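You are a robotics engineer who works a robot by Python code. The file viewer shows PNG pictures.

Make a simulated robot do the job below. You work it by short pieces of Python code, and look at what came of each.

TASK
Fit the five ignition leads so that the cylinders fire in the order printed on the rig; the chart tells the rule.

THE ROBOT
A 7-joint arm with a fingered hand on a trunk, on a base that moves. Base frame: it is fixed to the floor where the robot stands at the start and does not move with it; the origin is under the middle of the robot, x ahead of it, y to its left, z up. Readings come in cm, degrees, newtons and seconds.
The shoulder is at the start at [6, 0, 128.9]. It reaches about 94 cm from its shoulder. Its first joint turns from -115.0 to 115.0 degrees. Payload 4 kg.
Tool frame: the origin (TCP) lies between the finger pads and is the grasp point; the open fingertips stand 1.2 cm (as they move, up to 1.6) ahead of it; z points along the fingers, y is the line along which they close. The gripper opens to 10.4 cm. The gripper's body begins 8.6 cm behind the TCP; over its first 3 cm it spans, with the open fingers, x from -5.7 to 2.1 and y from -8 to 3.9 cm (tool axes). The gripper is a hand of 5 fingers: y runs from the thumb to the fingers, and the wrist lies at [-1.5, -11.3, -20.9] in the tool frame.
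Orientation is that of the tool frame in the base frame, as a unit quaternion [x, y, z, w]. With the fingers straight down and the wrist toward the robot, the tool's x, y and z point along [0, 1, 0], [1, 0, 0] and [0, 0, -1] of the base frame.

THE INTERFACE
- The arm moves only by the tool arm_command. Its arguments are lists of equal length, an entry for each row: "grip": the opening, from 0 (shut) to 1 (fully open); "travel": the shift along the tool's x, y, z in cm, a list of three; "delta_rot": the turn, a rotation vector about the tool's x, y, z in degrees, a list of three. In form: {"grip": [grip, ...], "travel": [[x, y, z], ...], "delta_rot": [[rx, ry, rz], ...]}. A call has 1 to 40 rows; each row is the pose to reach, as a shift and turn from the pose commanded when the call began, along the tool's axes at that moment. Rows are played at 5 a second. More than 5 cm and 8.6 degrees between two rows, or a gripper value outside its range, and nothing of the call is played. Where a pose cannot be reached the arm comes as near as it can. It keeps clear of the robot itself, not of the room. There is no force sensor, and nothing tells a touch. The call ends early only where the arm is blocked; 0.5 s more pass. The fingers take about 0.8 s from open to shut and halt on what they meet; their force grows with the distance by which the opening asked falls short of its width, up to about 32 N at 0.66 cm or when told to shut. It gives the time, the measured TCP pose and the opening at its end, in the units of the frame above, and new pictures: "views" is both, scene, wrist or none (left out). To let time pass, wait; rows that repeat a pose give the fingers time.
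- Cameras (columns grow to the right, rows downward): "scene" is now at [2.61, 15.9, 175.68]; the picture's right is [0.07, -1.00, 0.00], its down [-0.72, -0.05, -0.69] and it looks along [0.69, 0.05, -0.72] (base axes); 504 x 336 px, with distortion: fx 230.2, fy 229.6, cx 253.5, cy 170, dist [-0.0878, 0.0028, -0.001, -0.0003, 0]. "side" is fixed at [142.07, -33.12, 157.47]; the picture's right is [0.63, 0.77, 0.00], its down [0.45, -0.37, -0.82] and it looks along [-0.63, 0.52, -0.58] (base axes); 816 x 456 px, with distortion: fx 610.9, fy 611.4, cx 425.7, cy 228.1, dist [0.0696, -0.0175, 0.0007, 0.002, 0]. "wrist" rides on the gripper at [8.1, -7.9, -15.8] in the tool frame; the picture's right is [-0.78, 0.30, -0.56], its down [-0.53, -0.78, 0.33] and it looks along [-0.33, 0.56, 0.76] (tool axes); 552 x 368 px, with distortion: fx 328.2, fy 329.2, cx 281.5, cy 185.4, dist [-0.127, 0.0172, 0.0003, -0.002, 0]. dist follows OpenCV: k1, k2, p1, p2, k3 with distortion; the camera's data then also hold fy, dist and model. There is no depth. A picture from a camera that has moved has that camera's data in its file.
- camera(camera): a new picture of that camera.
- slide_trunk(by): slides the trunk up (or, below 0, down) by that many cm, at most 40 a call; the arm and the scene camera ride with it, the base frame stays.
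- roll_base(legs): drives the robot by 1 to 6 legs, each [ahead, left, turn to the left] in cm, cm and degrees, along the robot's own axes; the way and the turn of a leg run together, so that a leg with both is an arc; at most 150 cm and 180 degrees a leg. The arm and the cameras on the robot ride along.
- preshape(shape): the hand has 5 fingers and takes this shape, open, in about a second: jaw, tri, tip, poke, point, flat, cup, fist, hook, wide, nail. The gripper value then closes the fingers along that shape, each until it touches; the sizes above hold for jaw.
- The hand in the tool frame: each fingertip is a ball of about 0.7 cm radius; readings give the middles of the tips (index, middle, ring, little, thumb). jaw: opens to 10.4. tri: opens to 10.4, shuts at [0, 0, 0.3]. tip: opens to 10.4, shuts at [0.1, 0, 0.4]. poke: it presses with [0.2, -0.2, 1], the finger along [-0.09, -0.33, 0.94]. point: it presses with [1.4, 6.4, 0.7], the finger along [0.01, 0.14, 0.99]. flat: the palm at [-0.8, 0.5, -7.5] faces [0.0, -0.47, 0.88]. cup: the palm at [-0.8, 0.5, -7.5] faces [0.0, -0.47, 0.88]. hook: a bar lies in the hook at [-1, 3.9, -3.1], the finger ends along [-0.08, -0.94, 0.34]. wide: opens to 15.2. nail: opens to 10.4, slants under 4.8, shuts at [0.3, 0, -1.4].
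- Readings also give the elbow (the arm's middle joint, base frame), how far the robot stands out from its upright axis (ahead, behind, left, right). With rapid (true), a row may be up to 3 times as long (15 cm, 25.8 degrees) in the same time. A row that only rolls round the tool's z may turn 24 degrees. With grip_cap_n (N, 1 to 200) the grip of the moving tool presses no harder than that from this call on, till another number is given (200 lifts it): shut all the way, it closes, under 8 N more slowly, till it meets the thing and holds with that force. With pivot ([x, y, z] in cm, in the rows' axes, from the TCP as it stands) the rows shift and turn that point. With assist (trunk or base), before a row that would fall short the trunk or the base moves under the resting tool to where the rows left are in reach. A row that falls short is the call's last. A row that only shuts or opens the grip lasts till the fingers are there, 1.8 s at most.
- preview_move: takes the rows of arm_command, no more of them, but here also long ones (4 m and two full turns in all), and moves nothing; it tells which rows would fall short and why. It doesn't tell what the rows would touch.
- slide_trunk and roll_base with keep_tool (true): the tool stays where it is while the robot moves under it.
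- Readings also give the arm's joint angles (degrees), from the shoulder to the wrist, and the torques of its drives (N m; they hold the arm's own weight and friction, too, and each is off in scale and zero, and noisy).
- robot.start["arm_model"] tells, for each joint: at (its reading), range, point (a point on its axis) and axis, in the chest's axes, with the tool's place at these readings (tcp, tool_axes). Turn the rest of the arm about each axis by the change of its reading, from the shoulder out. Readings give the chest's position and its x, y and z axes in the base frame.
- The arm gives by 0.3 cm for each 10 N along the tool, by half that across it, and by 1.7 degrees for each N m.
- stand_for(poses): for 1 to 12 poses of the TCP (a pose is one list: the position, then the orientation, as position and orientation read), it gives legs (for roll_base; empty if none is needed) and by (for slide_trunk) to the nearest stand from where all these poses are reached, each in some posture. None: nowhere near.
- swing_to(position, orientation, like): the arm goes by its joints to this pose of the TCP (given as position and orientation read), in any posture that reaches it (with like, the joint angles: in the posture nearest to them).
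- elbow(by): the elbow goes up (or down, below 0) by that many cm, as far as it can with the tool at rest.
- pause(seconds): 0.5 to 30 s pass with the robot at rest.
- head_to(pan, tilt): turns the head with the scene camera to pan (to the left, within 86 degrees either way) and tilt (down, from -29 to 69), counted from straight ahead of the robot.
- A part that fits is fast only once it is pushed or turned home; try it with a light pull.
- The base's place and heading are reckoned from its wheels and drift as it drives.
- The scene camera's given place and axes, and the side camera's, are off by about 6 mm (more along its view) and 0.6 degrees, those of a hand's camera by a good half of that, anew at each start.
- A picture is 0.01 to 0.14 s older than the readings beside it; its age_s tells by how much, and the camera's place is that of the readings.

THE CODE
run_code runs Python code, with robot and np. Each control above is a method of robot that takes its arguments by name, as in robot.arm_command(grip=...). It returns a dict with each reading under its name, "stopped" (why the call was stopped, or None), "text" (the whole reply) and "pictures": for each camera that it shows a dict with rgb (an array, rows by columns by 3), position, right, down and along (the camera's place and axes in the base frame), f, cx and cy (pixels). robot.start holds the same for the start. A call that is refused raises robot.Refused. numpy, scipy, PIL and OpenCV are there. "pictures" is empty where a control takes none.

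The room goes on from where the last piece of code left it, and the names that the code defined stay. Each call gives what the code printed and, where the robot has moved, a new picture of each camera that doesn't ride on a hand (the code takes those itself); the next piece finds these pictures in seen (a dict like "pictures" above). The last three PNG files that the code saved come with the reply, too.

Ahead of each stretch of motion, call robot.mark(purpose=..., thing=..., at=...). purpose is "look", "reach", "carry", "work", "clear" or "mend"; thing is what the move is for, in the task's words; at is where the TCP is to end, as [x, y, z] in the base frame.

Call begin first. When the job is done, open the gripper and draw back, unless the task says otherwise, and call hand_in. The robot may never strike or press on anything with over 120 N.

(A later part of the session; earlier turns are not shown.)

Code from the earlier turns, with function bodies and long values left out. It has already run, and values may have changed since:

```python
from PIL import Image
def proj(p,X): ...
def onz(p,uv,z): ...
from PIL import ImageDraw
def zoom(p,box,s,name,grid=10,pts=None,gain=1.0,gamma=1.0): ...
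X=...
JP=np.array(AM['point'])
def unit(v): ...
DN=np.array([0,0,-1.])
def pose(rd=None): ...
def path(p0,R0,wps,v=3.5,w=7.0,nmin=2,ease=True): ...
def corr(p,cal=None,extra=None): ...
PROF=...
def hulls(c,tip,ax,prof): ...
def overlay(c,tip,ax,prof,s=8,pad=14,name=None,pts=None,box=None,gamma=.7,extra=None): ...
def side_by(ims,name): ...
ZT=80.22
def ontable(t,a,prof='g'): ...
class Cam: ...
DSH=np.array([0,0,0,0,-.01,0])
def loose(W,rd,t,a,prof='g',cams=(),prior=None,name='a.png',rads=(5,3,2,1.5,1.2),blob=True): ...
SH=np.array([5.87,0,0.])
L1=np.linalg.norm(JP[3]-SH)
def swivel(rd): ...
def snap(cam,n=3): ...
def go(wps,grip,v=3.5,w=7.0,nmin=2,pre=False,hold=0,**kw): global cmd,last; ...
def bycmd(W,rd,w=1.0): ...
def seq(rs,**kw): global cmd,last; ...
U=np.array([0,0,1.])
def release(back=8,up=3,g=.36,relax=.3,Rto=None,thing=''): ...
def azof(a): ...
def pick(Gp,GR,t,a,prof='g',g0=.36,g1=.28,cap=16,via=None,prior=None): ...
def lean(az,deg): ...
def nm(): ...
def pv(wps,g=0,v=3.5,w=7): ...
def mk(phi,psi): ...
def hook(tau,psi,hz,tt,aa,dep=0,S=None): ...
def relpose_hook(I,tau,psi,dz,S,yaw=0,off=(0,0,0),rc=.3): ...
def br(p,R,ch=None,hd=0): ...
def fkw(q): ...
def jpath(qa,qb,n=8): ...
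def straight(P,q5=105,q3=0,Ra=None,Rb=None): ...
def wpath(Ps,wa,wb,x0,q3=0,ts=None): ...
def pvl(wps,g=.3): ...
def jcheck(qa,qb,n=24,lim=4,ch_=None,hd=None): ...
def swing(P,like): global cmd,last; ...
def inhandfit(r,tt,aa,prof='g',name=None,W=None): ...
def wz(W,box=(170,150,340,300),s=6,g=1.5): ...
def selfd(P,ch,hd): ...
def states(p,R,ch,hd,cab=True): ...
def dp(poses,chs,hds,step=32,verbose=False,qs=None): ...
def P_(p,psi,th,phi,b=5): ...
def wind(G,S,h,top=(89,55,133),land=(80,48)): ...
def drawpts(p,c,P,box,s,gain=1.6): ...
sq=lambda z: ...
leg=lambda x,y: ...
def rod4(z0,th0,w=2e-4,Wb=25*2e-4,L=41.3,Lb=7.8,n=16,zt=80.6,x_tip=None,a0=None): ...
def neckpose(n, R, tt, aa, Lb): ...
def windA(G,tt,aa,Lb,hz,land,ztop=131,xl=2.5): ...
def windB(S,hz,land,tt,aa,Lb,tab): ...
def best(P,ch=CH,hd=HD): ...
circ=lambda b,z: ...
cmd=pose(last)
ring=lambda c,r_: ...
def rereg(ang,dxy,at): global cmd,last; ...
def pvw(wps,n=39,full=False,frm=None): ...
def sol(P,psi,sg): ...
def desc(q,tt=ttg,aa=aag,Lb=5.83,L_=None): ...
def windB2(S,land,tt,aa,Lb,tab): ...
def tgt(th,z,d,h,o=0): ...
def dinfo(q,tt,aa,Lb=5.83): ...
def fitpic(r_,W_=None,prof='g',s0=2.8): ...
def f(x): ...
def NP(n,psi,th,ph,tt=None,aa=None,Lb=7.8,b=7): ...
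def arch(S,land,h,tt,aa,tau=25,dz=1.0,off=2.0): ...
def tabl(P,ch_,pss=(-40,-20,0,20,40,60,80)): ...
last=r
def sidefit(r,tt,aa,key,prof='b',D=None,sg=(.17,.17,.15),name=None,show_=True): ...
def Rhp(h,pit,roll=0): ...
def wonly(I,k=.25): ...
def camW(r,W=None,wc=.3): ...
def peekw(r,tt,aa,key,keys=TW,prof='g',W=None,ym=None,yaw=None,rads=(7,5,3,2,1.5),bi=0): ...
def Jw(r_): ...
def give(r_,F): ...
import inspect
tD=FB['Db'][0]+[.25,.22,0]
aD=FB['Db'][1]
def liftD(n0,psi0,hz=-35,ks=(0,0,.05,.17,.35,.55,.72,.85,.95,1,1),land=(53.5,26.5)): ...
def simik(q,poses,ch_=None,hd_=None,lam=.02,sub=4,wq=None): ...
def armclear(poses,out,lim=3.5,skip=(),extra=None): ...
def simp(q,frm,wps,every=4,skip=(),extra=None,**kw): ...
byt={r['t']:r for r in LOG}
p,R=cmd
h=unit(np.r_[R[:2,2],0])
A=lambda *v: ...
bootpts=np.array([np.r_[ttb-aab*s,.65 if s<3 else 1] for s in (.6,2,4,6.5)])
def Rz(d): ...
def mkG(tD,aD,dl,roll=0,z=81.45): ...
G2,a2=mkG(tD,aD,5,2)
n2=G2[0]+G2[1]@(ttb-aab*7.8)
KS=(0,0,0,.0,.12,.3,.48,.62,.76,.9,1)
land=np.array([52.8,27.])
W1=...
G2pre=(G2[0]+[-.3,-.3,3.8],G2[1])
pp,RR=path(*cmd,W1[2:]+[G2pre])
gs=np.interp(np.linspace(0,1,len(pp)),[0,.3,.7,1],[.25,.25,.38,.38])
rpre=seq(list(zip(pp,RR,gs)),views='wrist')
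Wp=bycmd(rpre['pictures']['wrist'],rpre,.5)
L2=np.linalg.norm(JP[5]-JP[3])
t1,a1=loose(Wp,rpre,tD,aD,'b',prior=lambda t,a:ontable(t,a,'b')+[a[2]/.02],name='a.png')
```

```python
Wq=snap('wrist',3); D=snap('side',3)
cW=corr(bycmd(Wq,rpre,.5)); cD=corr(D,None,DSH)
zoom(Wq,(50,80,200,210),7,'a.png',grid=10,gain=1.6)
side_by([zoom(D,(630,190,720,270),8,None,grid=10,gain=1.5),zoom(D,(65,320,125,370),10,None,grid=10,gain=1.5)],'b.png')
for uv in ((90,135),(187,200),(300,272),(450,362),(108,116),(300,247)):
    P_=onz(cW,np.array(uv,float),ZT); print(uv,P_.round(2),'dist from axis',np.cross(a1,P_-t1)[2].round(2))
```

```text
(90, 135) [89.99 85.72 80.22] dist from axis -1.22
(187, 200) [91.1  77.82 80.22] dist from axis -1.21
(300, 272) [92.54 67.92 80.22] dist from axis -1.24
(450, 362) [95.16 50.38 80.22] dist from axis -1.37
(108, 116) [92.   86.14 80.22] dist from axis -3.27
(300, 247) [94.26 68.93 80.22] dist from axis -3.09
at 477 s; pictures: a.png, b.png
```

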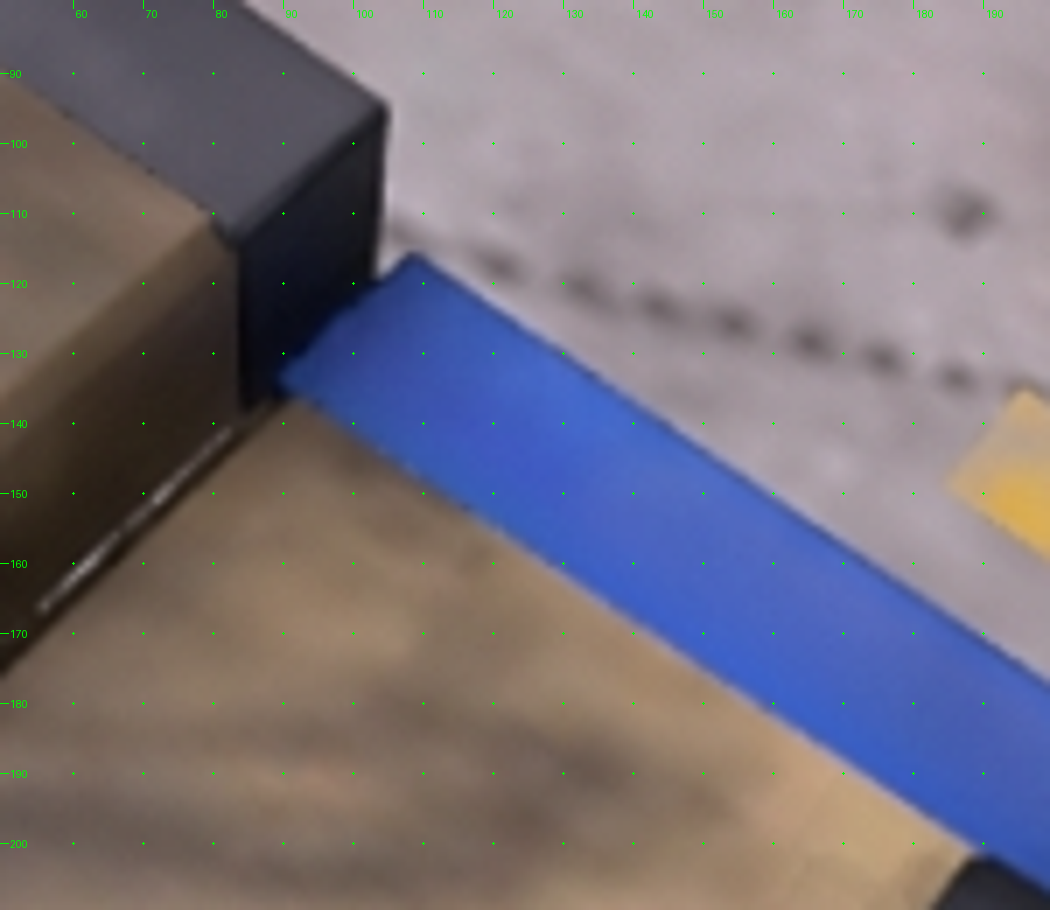

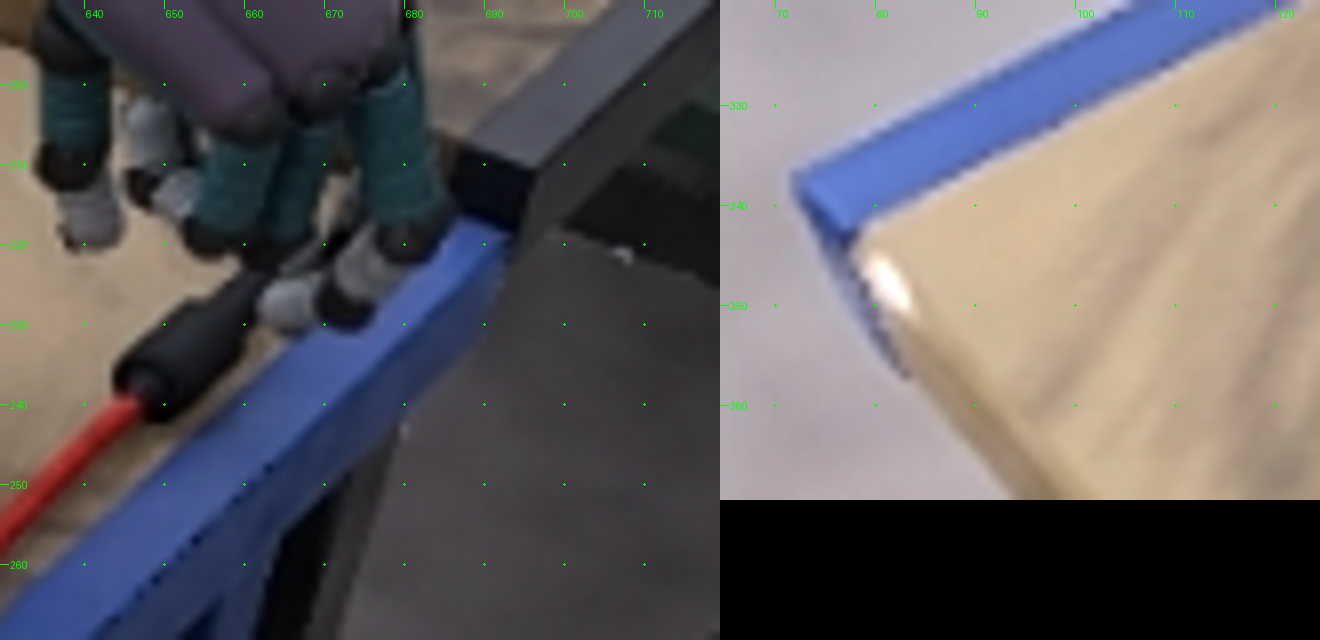

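```python
ch=np.array(last['chest position'])
G2,a2=mkG(t1,a1,4,2,z=81.47); print(G2[0].round(2))
print(pvw([G2])[0]); simp(last['joint angles'],cmd,[G2],skip=('table',))
robot.mark(purpose='reach',thing='last red lead, black boot',at=G2[0].round(1).tolist())
rp,Wk,(tk,ak)=pick(G2[0],G2[1],t1,unit(a1+a2),'b',g0=.38,g1=.31,cap=15,via=G2[0]+[0,0,1.8],prior=lambda t,a:[a[2]/.05])
print(rp['joint torques'])
```

```text
[90.66 72.27 81.47]
every row is in reach
    1 [91. 72. 81.] [ -47   93  -28   29 -129  -24  164] 0.0 0.0
2 rows {'chart': (3.1, 'arm', 1)}
t 479.6 pos [90.65, 72.36, 81.5] w 1.86  q [-47, 93, -28, 29, -128, -25, 163] elbow [49.0, 61.0, 118.0] tips [[0.87, 1.48, 0.35], [-0.87, 1.55, 0.33], [-0.02, -1.56, 0.18]] err [-0.01  0.09  0.03] [0.3 0.2 0.3]
boot [89.83 77.45 81.22] [-0.186  0.983  0.005] [(148, 0.96)] table -0.05 | in tool [5.07 0.28 0.93] [0.992 0.029 0.121] at x=0 [0.   0.14 0.31] s 5.11
[0.92, -20.09, -1.56, -5.28, 0.1, 0.59, -0.03]
at 480 s; pictures: scene, side, a.png
```

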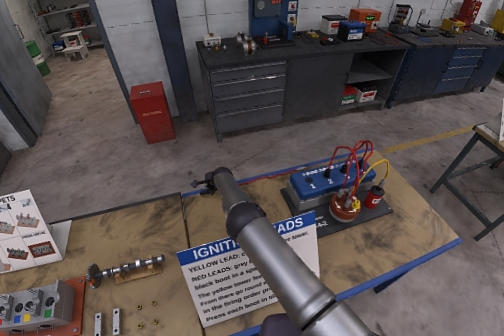

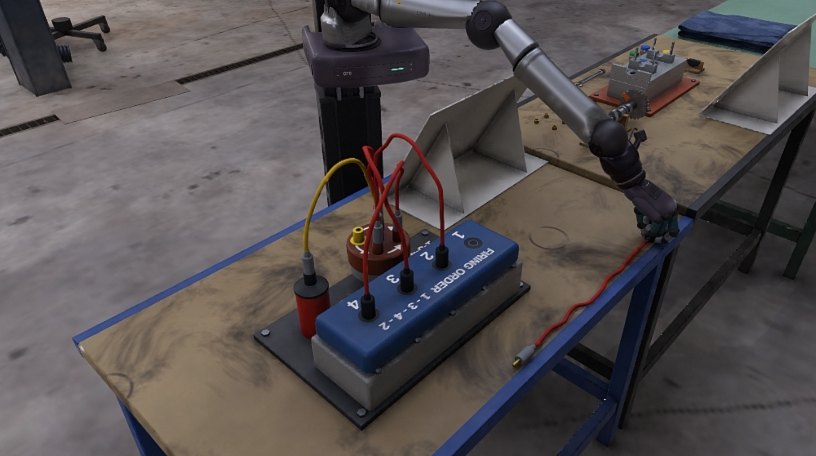

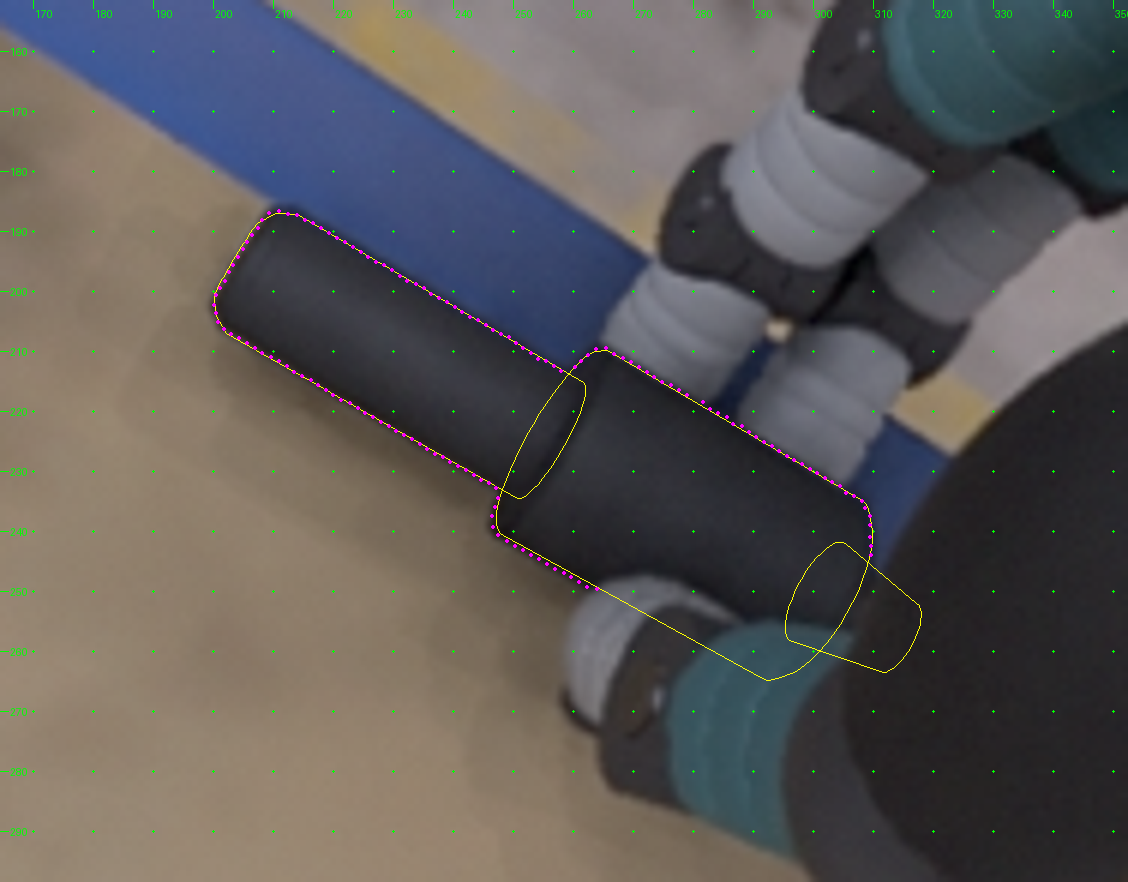

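```python
ims=[]
for r_ in (byt[409.0],byt[414.9],byt[420.7],rp):
    print(r_['t'],r_['gripper_width'],[r_['fingertips'][k] for k in (0,1,4)],list(r_['pictures']))
    if 'wrist' in r_['pictures']: ims.append(wz(r_['pictures']['wrist'],(185,165,335,295),4,1.4))
side_by(ims,'a.png')
p,R=cmd; ttb=np.array([5.15,.05,.85]); aab=unit(np.array([.992,.01,.121])); ttk,aak=ttb,aab
n2=p+R@(ttb-aab*7.8); print(n2)
LIFT=liftD(n2,azof(R[:,0]),hz=-32,ks=KS,land=land)
qe=simp(last['joint angles'],cmd,LIFT,every=3,extra=bootpts,skip=('table',))
print(pvw(LIFT)[0])
```

```text
409.0 1.73 [[0.96, 1.47, 0.44], [-0.92, 1.48, 0.33], [0.01, -1.49, 0.17]] ['wrist']
414.9 1.54 [[0.76, 1.43, 0.43], [-0.92, 1.48, 0.33], [-0.02, -1.44, 0.28]] ['wrist']
420.7 1.54 [[0.76, 1.43, 0.43], [-0.93, 1.5, 0.39], [-0.02, -1.44, 0.28]] ['wrist']
479.6 1.86 [[0.87, 1.48, 0.35], [-0.87, 1.55, 0.33], [-0.02, -1.56, 0.18]] ['wrist']
[91.18149656 69.7366399  81.25019413]
    2 [91. 71. 86.] [ -40   87  -16   32 -121  -32  151] 0.0 0.0
    5 [90. 69. 92.] [ -29   84   -3   33 -112  -43  143] 0.0 0.0
    8 [ 90.  66. 101.] [ -21   81    3   34 -107  -56  145] 0.0 0.0
    11 [ 90.  61. 110.] [-12  71  12  51 -94 -54 136] 0.0 0.0
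    14 [ 90.  57. 117.] [ -4  60  22  71 -70 -46 118] 0.0 0.0
    17 [ 89.  54. 124.] [ -2  49  25  86 -35 -44  96] 0.0 0.0
    20 [ 87.  50. 130.] [ -8  36  21  95   2 -46  78] 0.0 0.0
    23 [ 81.  46. 134.] [-14  26  18 104  33 -54  62] 0.0 0.0
    26 [ 72.  41. 134.] [-16  16  18 118  50 -66  56] 0.0 0.0
    29 [ 64.  34. 133.] [-14   9  16 127  59 -73  55] 0.0 0.0
    32 [ 56.  29. 132.] [-12   5  14 134  67 -80  56] 0.0 0.0
    34 [ 53.  27. 132.] [-12   4  13 137  70 -82  57] 0.0 0.0
35 rows {'chart': (3.2, 'arm', 0)}
every row is in reach
at 480 s; pictures: scene, side
```

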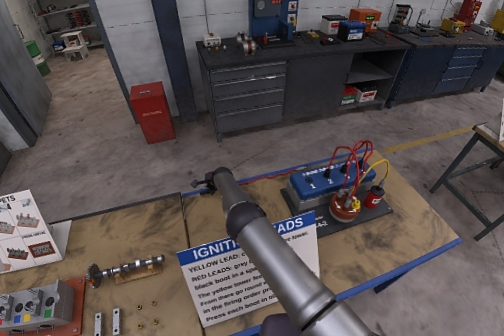

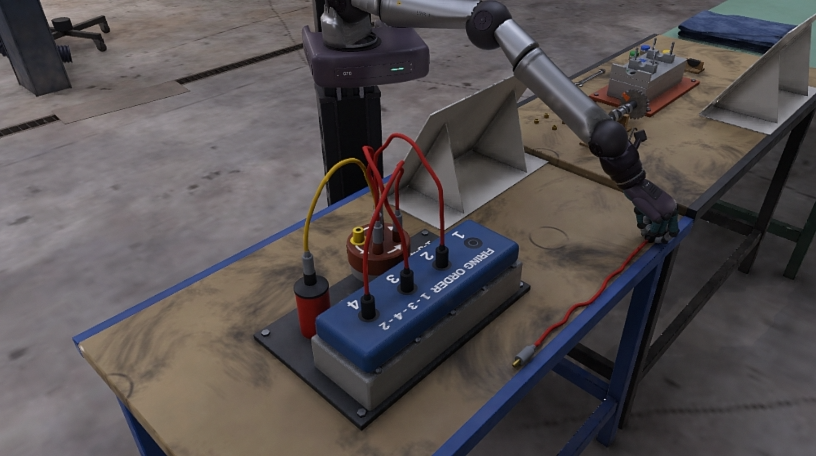

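View /tmp/a.png

```text
The path /tmp/a.png does not exist. Please provide a valid path.
```

```python
Wn=robot.camera(camera='wrist'); print(Wn['gripper_width'] if 'gripper_width' in Wn else Wn.keys(), Wn.get('fingertips'))
o=Image.new('RGB',(1200,1040))
for i,im in enumerate([ims[0],ims[1],ims[3],wz(Wn['pictures']['wrist'],(185,165,335,295),4,1.4)]): o.paste(im,((i%2)*600,(i//2)*520))
o.save('c.png')
```

```text
dict_keys(['stopped', 'text', 'taken', 'pictures']) None
at 480 s; pictures: c.png
```

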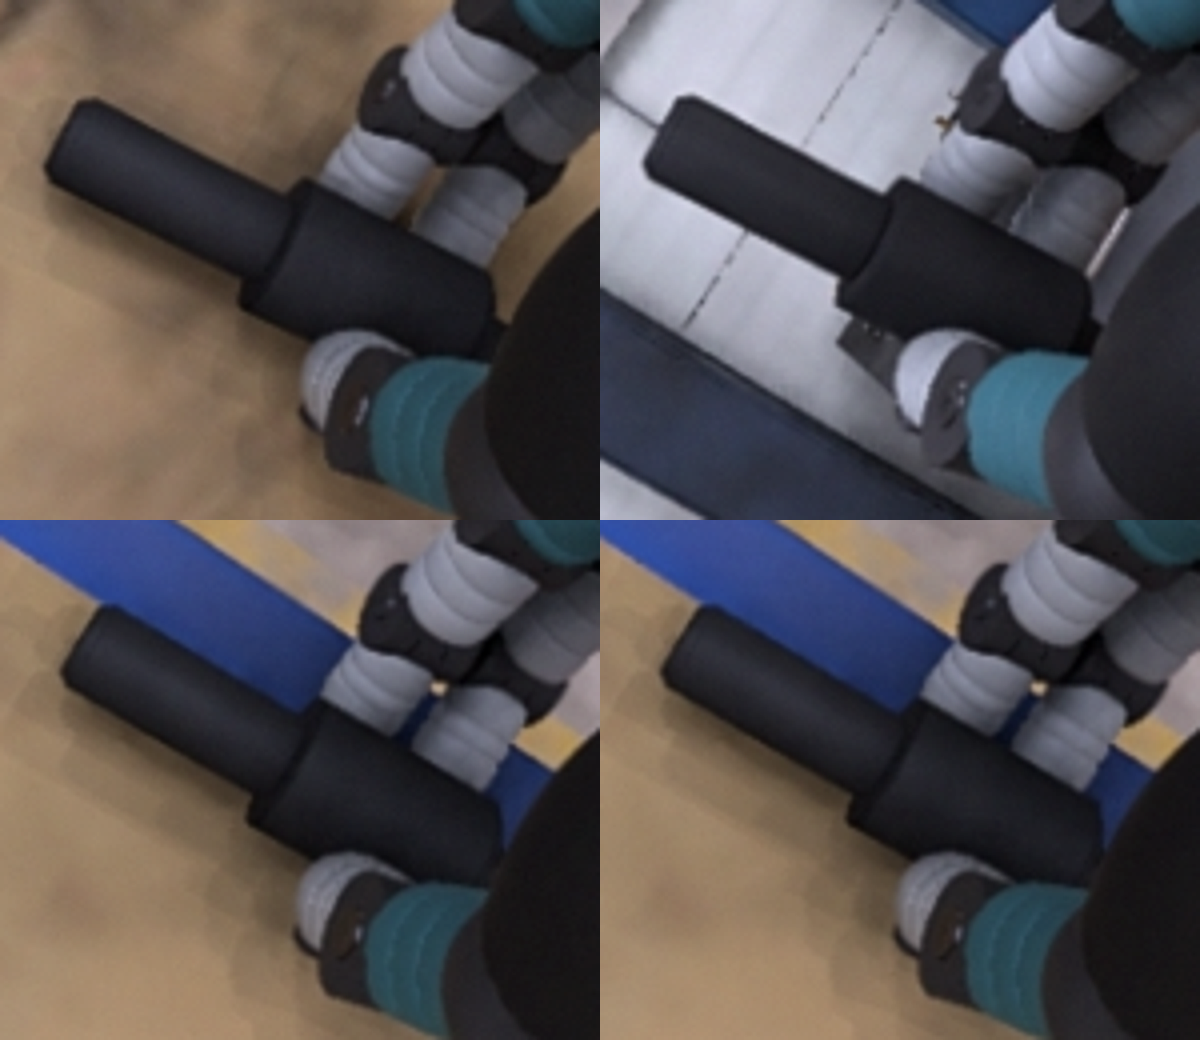

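```python
robot.mark(purpose='carry',thing='last red lead, black boot to spark plug well 1',at=(X['w1']+[0,0,3]).round(1).tolist())
rl=go(LIFT[:8],0,v=3.0,w=6.5,views='wrist',grip_cap_n=15)
print(swivel(rl)); tt_,aa_,im=fitpic(rl,prof='b',s0=5.15); im.save('a.png')
```

```text
t 485.3 pos [82.86, 46.43, 133.55] w 1.85  q [-12, 27, 21, 102, 30, -52, 62] elbow [32.0, 44.0, 151.0] tips [[0.96, 1.42, 0.42], [-0.92, 1.38, 0.34], [0.04, -1.64, 0.19]] err [ 0.06  0.03 -0.03] [ 0.1  0.4 -0.1]
-9
485.3 [ 5.08 -0.16  0.64] pitch 3.7 yaw -0.2 at0 [ 0.   -0.14  0.32] [(139, 0.92)] px [202.9 194.7] [273.5 235.1]
at 485 s; pictures: scene, side, a.png
```

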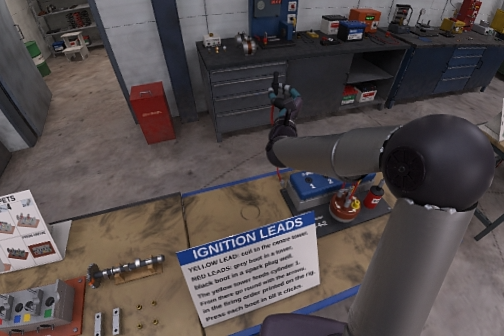

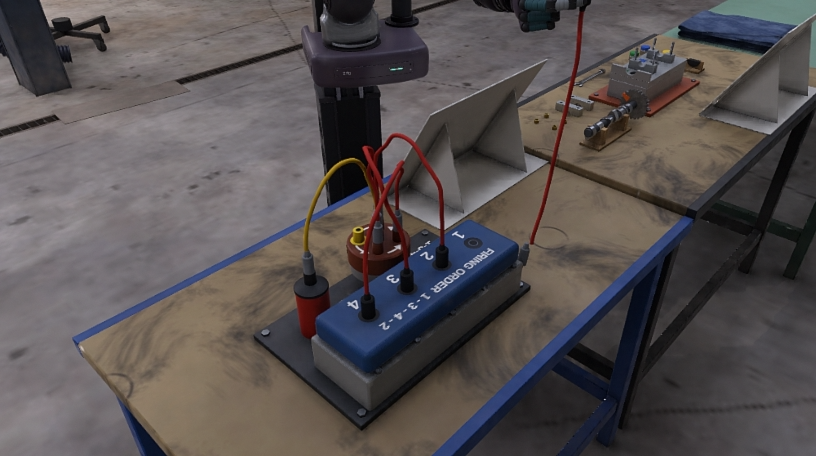

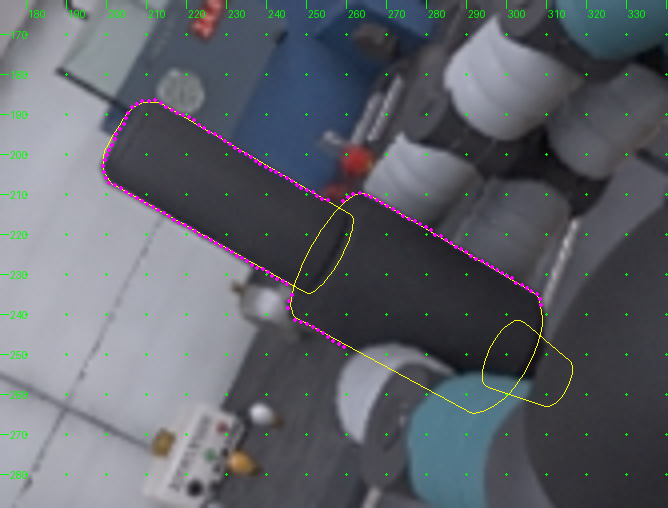

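```python
ttb=np.array([5.1,-.02,.88]); aab=unit(np.array([.992,.022,.121])); ttk,aak=ttb,aab
psi0=azof(G2[1][:,0]); ph=psi0+32
land=np.array([53.,27.])
CAR=[NP((72,41,130.8),psi0,-90,ph*.76),NP((61.5,32.5,130.3),psi0,-90,ph*.9),NP((54.3,27.8,129),psi0,-90,ph*.99),NP((53.2,27,126.6),psi0,-90,ph)]
simp(last['joint angles'],cmd,CAR,every=4)
rs_=go(CAR,0,v=2.2,w=5,views='wrist')
print(swivel(rs_)); D=snap('side',2); Sx=snap('scene',2)
side_by([zoom(D,(320,0,480,280),3.5,None,grid=20,gain=1.4),zoom(Sx,(280,120,420,280),6,None,grid=20,gain=1.4)],'a.png'); wz(rs_['pictures']['wrist'],(185,165,335,295),4,1.4).save('b.png')
```

```text
3 [ 73.  42. 133.] [-14  18  20 116  47 -65  57] 0.0 0.0
    7 [ 63.  34. 133.] [-12   9  18 128  61 -75  55] 0.0 0.0
    11 [ 53.  27. 130.] [ -9   6  16 137  69 -84  59] 0.0 0.0
    12 [ 53.  27. 129.] [ -9   9  15 138  69 -85  62] 0.0 0.0
13 rows {}
t 493.1 pos [53.06, 27.08, 129.22] w 1.86  q [-10, 8, 16, 138, 69, -85, 61] elbow [22.0, 46.0, 154.0] tips [[0.87, 1.42, 0.34], [-0.92, 1.38, 0.34], [0.15, -1.72, 0.23]] err [ 0.18  0.11 -0.01] [-0.   0.3  0. ]
-3
at 493 s; pictures: scene, side, a.png, b.png
```

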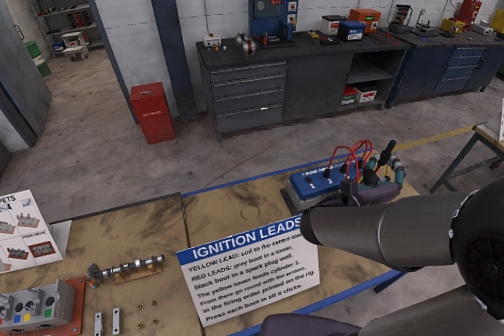

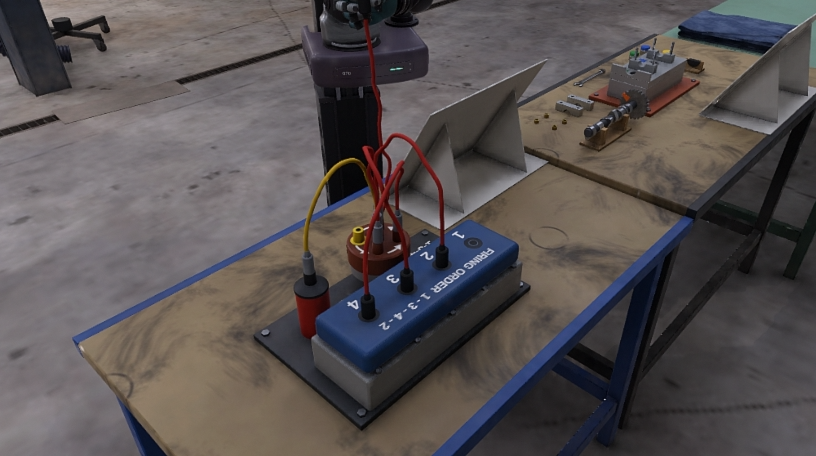

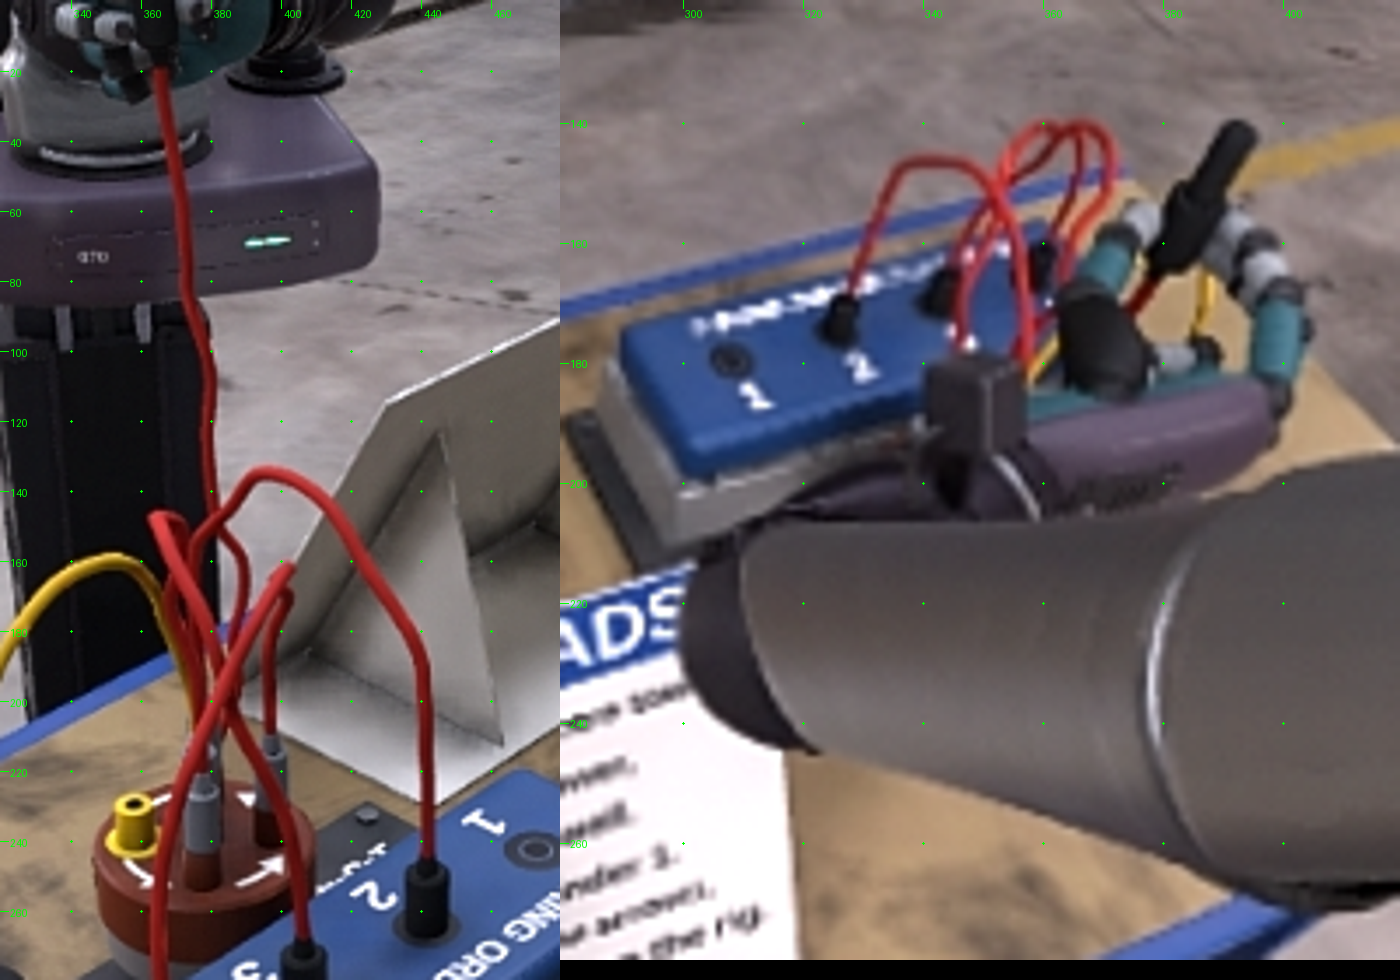

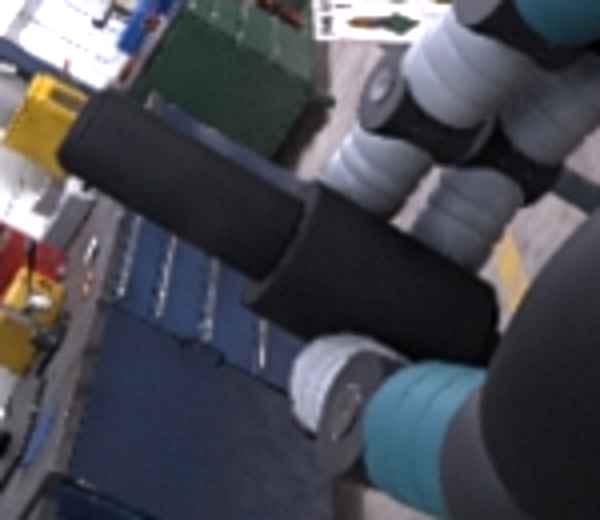

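```python
cD=corr(D,None,DSH)
pts=[np.r_[land,z] for z in np.arange(80.2,127,3)]
im=drawpts(D,cD,[(pts,(0,255,0))],(355,150,415,250),10,1.5)
Wn=snap('wrist',2)
side_by([im,zoom(Wn,(0,0,552,368),1.5,None,grid=50,gain=1.3)],'a.png')
print(proj(cD,np.r_[land,80.2]),proj(cD,np.r_[land,86.3]))
hh=-96
Aw=arch(X['w1'],land,hh,ttb,aab,tau=25,dz=1.3)
for P in Aw: print((P[0]+P[1]@(ttb-7.8*aab)).round(1),(P[1]@aab).round(2),P[1][:,2].round(2))
bootpts=np.array([np.r_[ttb-aab*s,.65 if s<3 else 1] for s in (.6,2,4,6.5)])
simp(last['joint angles'],cmd,Aw,every=3,extra=bootpts); print(pvw(Aw)[0])
```

```text
[376.62343626 236.80122084] [375.31079006 213.34936321]
[ 59.6  28.1 126. ] [0.27 0.01 0.96] [ 0.92 -0.38 -0.12]
[ 65.6  29.4 123.5] [0.57 0.05 0.82] [ 0.75 -0.56 -0.35]
[ 70.3  30.7 119.5] [0.87 0.08 0.49] [ 0.47 -0.75 -0.47]
[ 73.2  31.2 114.5] [0.99 0.1  0.02] [ 0.22 -0.88 -0.42]
[ 74.6  30.9 108.5] [ 0.89  0.09 -0.45] [ 0.08 -0.95 -0.31]
[ 75.5  30.  103.5] [ 0.66  0.07 -0.75] [ 0.02 -0.97 -0.23]
[ 76.2  29.5 100.8] [ 0.42  0.05 -0.91] [-0.02 -0.98 -0.19]
    2 [ 58.  28. 129.] [ -8   8  15 133  65 -73  47] 0.0 0.0
    5 [ 65.  29. 127.] [-13  18  16 118  74 -78  21] 0.0 0.0
    8 [ 70.  30. 124.] [-18  32  15 103  79 -88   0] 0.0 0.0
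    11 [ 73.  31. 120.] [-23  44  12  91  79 -96 -18] 0.0 0.0
    14 [ 75.  32. 116.] [-26  54   8  83  75 -99 -35] 0.0 0.0
    17 [ 76.  32. 111.] [-29  61   4  80  71 -98 -50] 0.0 0.0
    20 [ 77.  31. 106.] [-30  68   1  79  67 -94 -64] 0.0 0.0
    23 [ 77.  30. 101.] [-30  72  -1  79  64 -87 -78] 0.0 0.0
    26 [77. 30. 98.] [-29  73  -1  79  63 -81 -89] 0.0 0.0
27 rows {'block': (1.2, 'boot', 26), 'chart': (2.9, 'arm', 26)}
every row is in reach
at 493 s; pictures: scene, side, a.png
```

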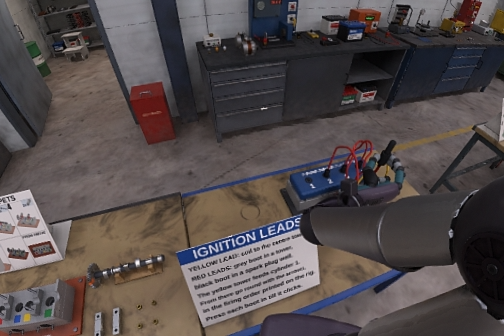

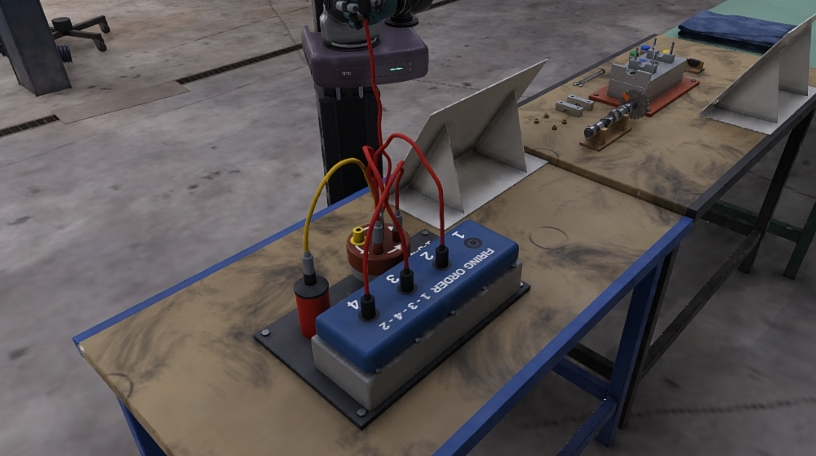

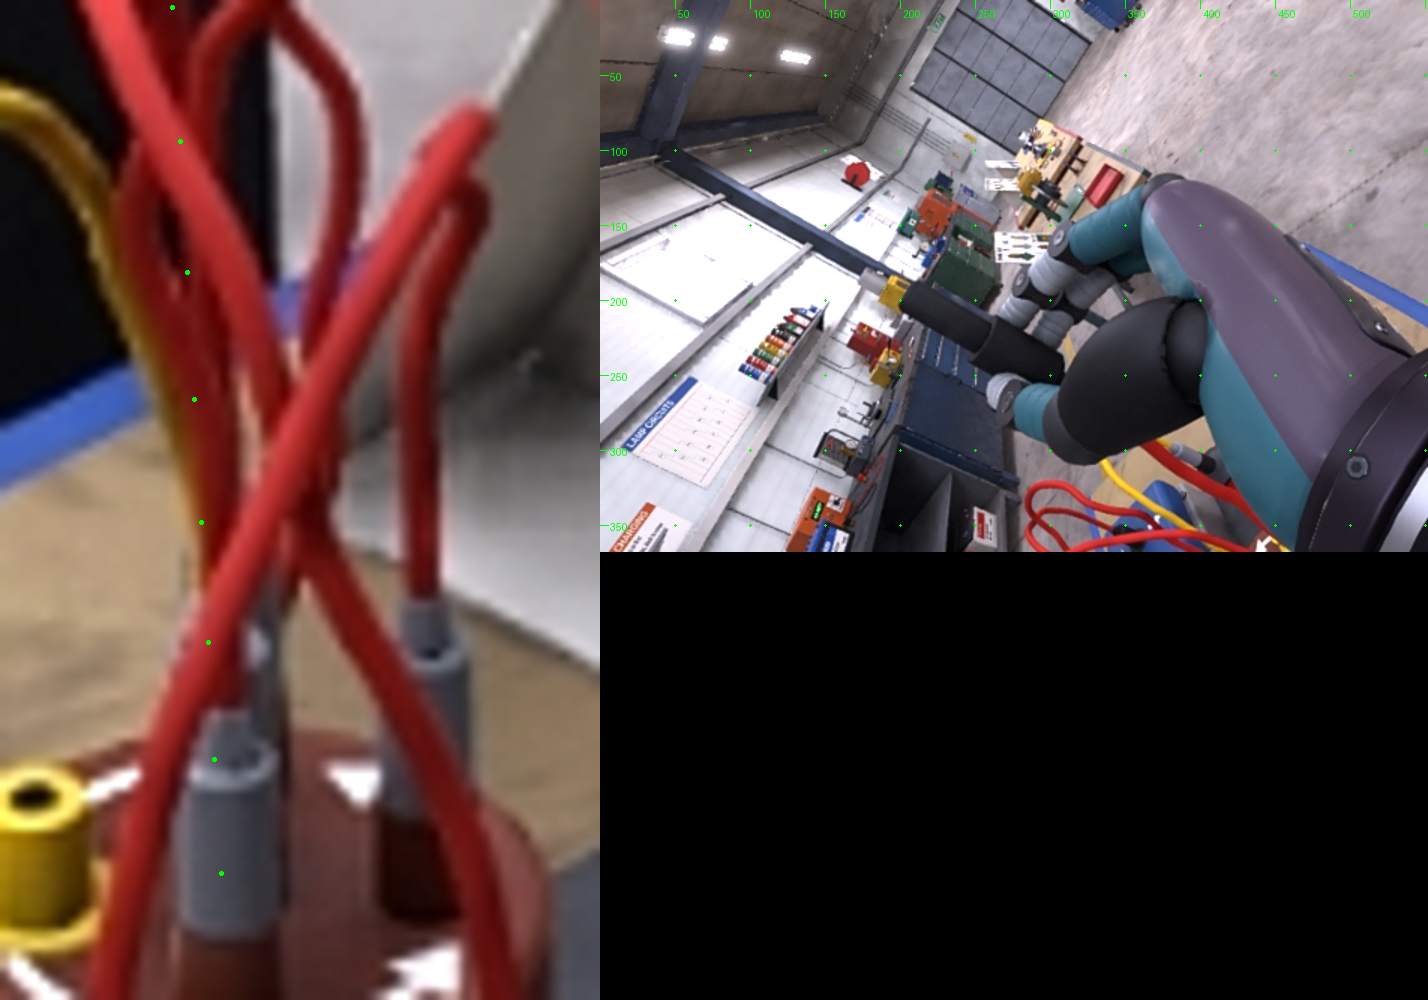

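```python
robot.mark(purpose='carry',thing='last red lead, black boot to spark plug well 1',at=Aw[-1][0].round(1).tolist())
Aw=arch(X['w1'],land,hh,ttb,aab,tau=25,dz=1.5)
ra=go(Aw,0,v=3.0,w=6,views='wrist')
print(swivel(ra)); f1=sidefit(ra,ttb,aab,'w1',name='a.png'); zoom(ra['pictures']['wrist'],(100,100,400,330),3.5,'b.png',grid=20,gain=1.4)
```

```text
t 500.1 pos [77.33, 29.86, 98.73] w 1.83  q [-29, 72, -1, 80, 63, -81, -89] elbow [50.0, 50.0, 130.0] tips [[0.84, 1.38, 0.33], [-0.8, 1.42, 0.23], [0.15, -1.72, 0.23]] err [-0.16 -0.02  0.04] [0.2 0.1 0.2]
0
kin tip [-0.08 -0.    1.52] [ 0.42   0.048 -0.906] | side [-0.02 -0.03  1.44] [ 0.422  0.053 -0.905] [(65, 0.91)]
at 500 s; pictures: scene, side, a.png, b.png
```

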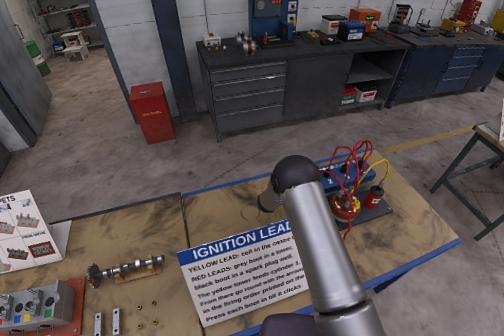

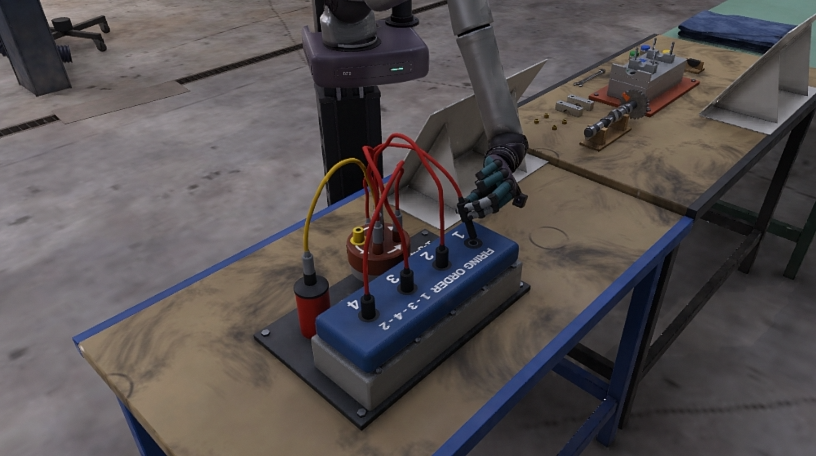

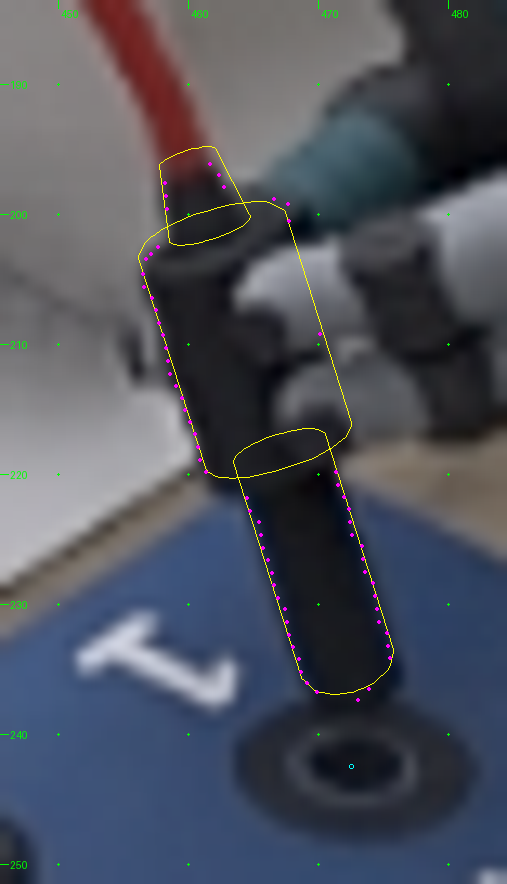

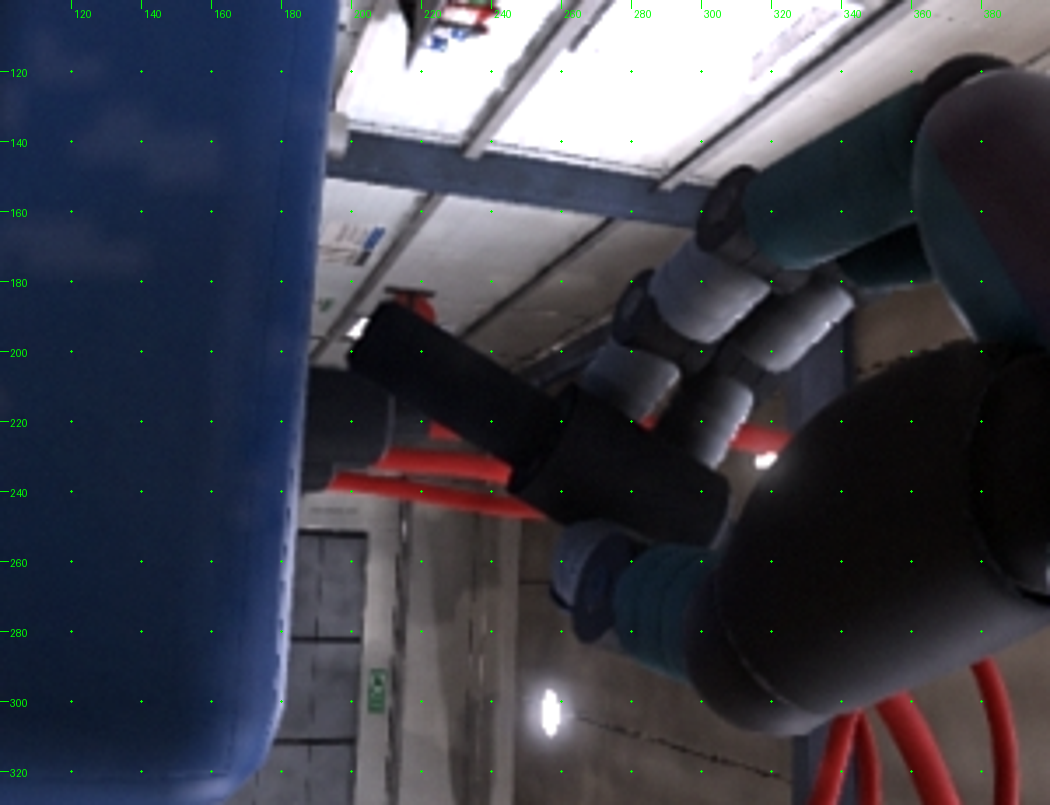

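```python
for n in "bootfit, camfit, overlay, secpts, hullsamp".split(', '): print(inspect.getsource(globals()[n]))
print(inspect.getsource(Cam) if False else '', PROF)
Wn=snap('wrist',4); Wc,rd=camW(ra,Wn); cw=Cam(corr(Wc)); print(cw.p)
p,R=pose(rd); t0=p+R@ttb; a0=R@aab
im1=overlay(cw.out(),X['w2']-3.3*U,DN,PROF['b'],s=8,pad=20); im2=overlay(cw.out(),t0,a0,PROF['b'],s=8,pad=12)
def br(im,g=2.2): return Image.fromarray(np.clip(np.array(im).astype(float)*g,0,255).astype(np.uint8))
side_by([br(im1),br(im2)],'a.png')
```

```text
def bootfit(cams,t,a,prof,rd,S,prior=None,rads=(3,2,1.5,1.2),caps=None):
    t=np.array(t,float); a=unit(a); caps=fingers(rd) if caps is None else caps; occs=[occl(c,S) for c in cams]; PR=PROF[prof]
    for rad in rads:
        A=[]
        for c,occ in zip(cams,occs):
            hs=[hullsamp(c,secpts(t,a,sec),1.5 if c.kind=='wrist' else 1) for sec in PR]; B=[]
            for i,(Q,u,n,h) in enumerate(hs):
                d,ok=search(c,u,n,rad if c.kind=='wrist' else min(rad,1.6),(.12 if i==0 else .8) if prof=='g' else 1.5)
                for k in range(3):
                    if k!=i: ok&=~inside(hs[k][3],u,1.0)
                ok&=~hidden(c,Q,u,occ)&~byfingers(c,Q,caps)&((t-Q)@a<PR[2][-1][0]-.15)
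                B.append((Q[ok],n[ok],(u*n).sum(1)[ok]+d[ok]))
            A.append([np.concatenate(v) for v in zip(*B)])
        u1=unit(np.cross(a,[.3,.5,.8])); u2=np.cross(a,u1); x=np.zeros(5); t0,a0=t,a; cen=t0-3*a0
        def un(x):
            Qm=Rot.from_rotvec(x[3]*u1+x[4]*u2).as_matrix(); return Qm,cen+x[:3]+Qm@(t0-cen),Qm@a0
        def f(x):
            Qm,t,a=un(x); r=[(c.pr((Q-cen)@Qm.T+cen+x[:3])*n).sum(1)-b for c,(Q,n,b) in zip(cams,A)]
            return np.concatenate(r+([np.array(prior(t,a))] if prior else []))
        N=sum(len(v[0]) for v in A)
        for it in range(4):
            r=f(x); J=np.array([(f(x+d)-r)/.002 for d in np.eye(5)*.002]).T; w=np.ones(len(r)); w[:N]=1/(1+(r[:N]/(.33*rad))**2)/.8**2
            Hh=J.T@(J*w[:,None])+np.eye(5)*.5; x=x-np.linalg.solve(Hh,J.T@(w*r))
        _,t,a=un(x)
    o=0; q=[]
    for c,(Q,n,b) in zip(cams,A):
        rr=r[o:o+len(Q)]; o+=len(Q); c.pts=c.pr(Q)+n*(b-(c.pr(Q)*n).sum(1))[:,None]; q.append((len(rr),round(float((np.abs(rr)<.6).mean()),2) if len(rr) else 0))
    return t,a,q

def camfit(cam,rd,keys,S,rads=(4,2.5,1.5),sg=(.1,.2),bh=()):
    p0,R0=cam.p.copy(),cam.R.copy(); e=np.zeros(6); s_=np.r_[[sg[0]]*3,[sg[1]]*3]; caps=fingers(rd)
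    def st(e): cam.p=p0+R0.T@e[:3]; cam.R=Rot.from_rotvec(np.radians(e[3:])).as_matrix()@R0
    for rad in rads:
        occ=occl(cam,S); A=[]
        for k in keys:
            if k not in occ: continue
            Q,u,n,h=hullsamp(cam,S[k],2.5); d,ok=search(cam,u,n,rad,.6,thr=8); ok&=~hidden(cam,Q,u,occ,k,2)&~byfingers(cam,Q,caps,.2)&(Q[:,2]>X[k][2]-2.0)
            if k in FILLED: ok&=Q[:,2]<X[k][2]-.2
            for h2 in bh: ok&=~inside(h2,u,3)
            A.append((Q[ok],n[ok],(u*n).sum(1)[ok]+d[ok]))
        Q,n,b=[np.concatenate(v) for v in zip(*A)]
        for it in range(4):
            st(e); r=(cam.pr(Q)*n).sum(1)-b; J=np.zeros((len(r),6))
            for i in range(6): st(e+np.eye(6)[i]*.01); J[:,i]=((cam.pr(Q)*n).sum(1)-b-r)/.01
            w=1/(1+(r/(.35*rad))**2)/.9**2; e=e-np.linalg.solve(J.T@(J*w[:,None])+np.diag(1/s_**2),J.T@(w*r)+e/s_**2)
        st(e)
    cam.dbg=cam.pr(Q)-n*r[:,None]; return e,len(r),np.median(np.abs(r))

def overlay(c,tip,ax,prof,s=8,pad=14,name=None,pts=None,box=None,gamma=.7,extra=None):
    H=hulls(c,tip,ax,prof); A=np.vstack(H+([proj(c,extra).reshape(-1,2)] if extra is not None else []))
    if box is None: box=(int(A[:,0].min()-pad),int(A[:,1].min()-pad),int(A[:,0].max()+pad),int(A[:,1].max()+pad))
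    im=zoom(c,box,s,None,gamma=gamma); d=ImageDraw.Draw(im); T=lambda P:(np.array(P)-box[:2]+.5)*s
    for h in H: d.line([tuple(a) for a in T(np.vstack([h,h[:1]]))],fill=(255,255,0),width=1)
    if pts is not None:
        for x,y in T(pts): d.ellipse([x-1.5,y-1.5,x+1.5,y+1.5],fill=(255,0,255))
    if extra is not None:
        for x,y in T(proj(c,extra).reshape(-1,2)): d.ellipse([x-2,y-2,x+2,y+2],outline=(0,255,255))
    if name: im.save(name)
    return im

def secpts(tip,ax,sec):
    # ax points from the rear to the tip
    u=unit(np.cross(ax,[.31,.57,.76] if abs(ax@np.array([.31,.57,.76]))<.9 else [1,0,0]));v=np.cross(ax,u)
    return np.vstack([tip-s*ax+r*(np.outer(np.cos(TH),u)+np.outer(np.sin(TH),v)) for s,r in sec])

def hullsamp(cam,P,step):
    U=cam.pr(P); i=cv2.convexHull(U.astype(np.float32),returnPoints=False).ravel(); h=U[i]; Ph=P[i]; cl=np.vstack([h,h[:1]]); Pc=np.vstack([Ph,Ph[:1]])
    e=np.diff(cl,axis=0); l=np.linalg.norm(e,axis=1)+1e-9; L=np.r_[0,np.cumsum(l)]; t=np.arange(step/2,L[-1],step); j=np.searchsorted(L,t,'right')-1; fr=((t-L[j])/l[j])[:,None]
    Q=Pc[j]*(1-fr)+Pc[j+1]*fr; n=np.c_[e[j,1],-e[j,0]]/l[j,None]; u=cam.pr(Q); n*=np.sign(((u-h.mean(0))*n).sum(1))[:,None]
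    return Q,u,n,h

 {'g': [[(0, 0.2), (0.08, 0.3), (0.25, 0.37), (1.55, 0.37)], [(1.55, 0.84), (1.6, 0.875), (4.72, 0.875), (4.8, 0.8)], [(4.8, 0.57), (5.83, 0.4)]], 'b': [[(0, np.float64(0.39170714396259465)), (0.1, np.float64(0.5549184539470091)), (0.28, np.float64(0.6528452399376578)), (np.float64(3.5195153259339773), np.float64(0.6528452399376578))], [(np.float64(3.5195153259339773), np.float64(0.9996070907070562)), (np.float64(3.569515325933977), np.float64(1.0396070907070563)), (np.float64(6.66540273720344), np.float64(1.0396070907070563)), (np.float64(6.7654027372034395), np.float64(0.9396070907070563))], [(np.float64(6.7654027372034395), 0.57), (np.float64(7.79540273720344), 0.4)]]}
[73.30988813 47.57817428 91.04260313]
at 500 s; pictures: none, as the robot has not moved
```

```python
def draw_h(c,items,box,s,gamma=.55):
    im=zoom(c,box,s,None,gamma=gamma); d=ImageDraw.Draw(im); T=lambda P:(np.array(P)-box[:2]+.5)*s
    for (tip,ax,prof),col in items:
        for h_ in hulls(c,tip,ax,prof): d.line([tuple(a) for a in T(np.vstack([h_,h_[:1]]))],fill=col,width=1)
    return im
im=draw_h(cw.out(),[((X['w2']-3.3*U,DN,PROF['b']),(0,255,255)),((t0,a0,PROF['b']),(255,255,0))],(175,175,320,275),9)
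im.save('w1chk.png')
```

```text
at 500 s; pictures: w1chk.png
```

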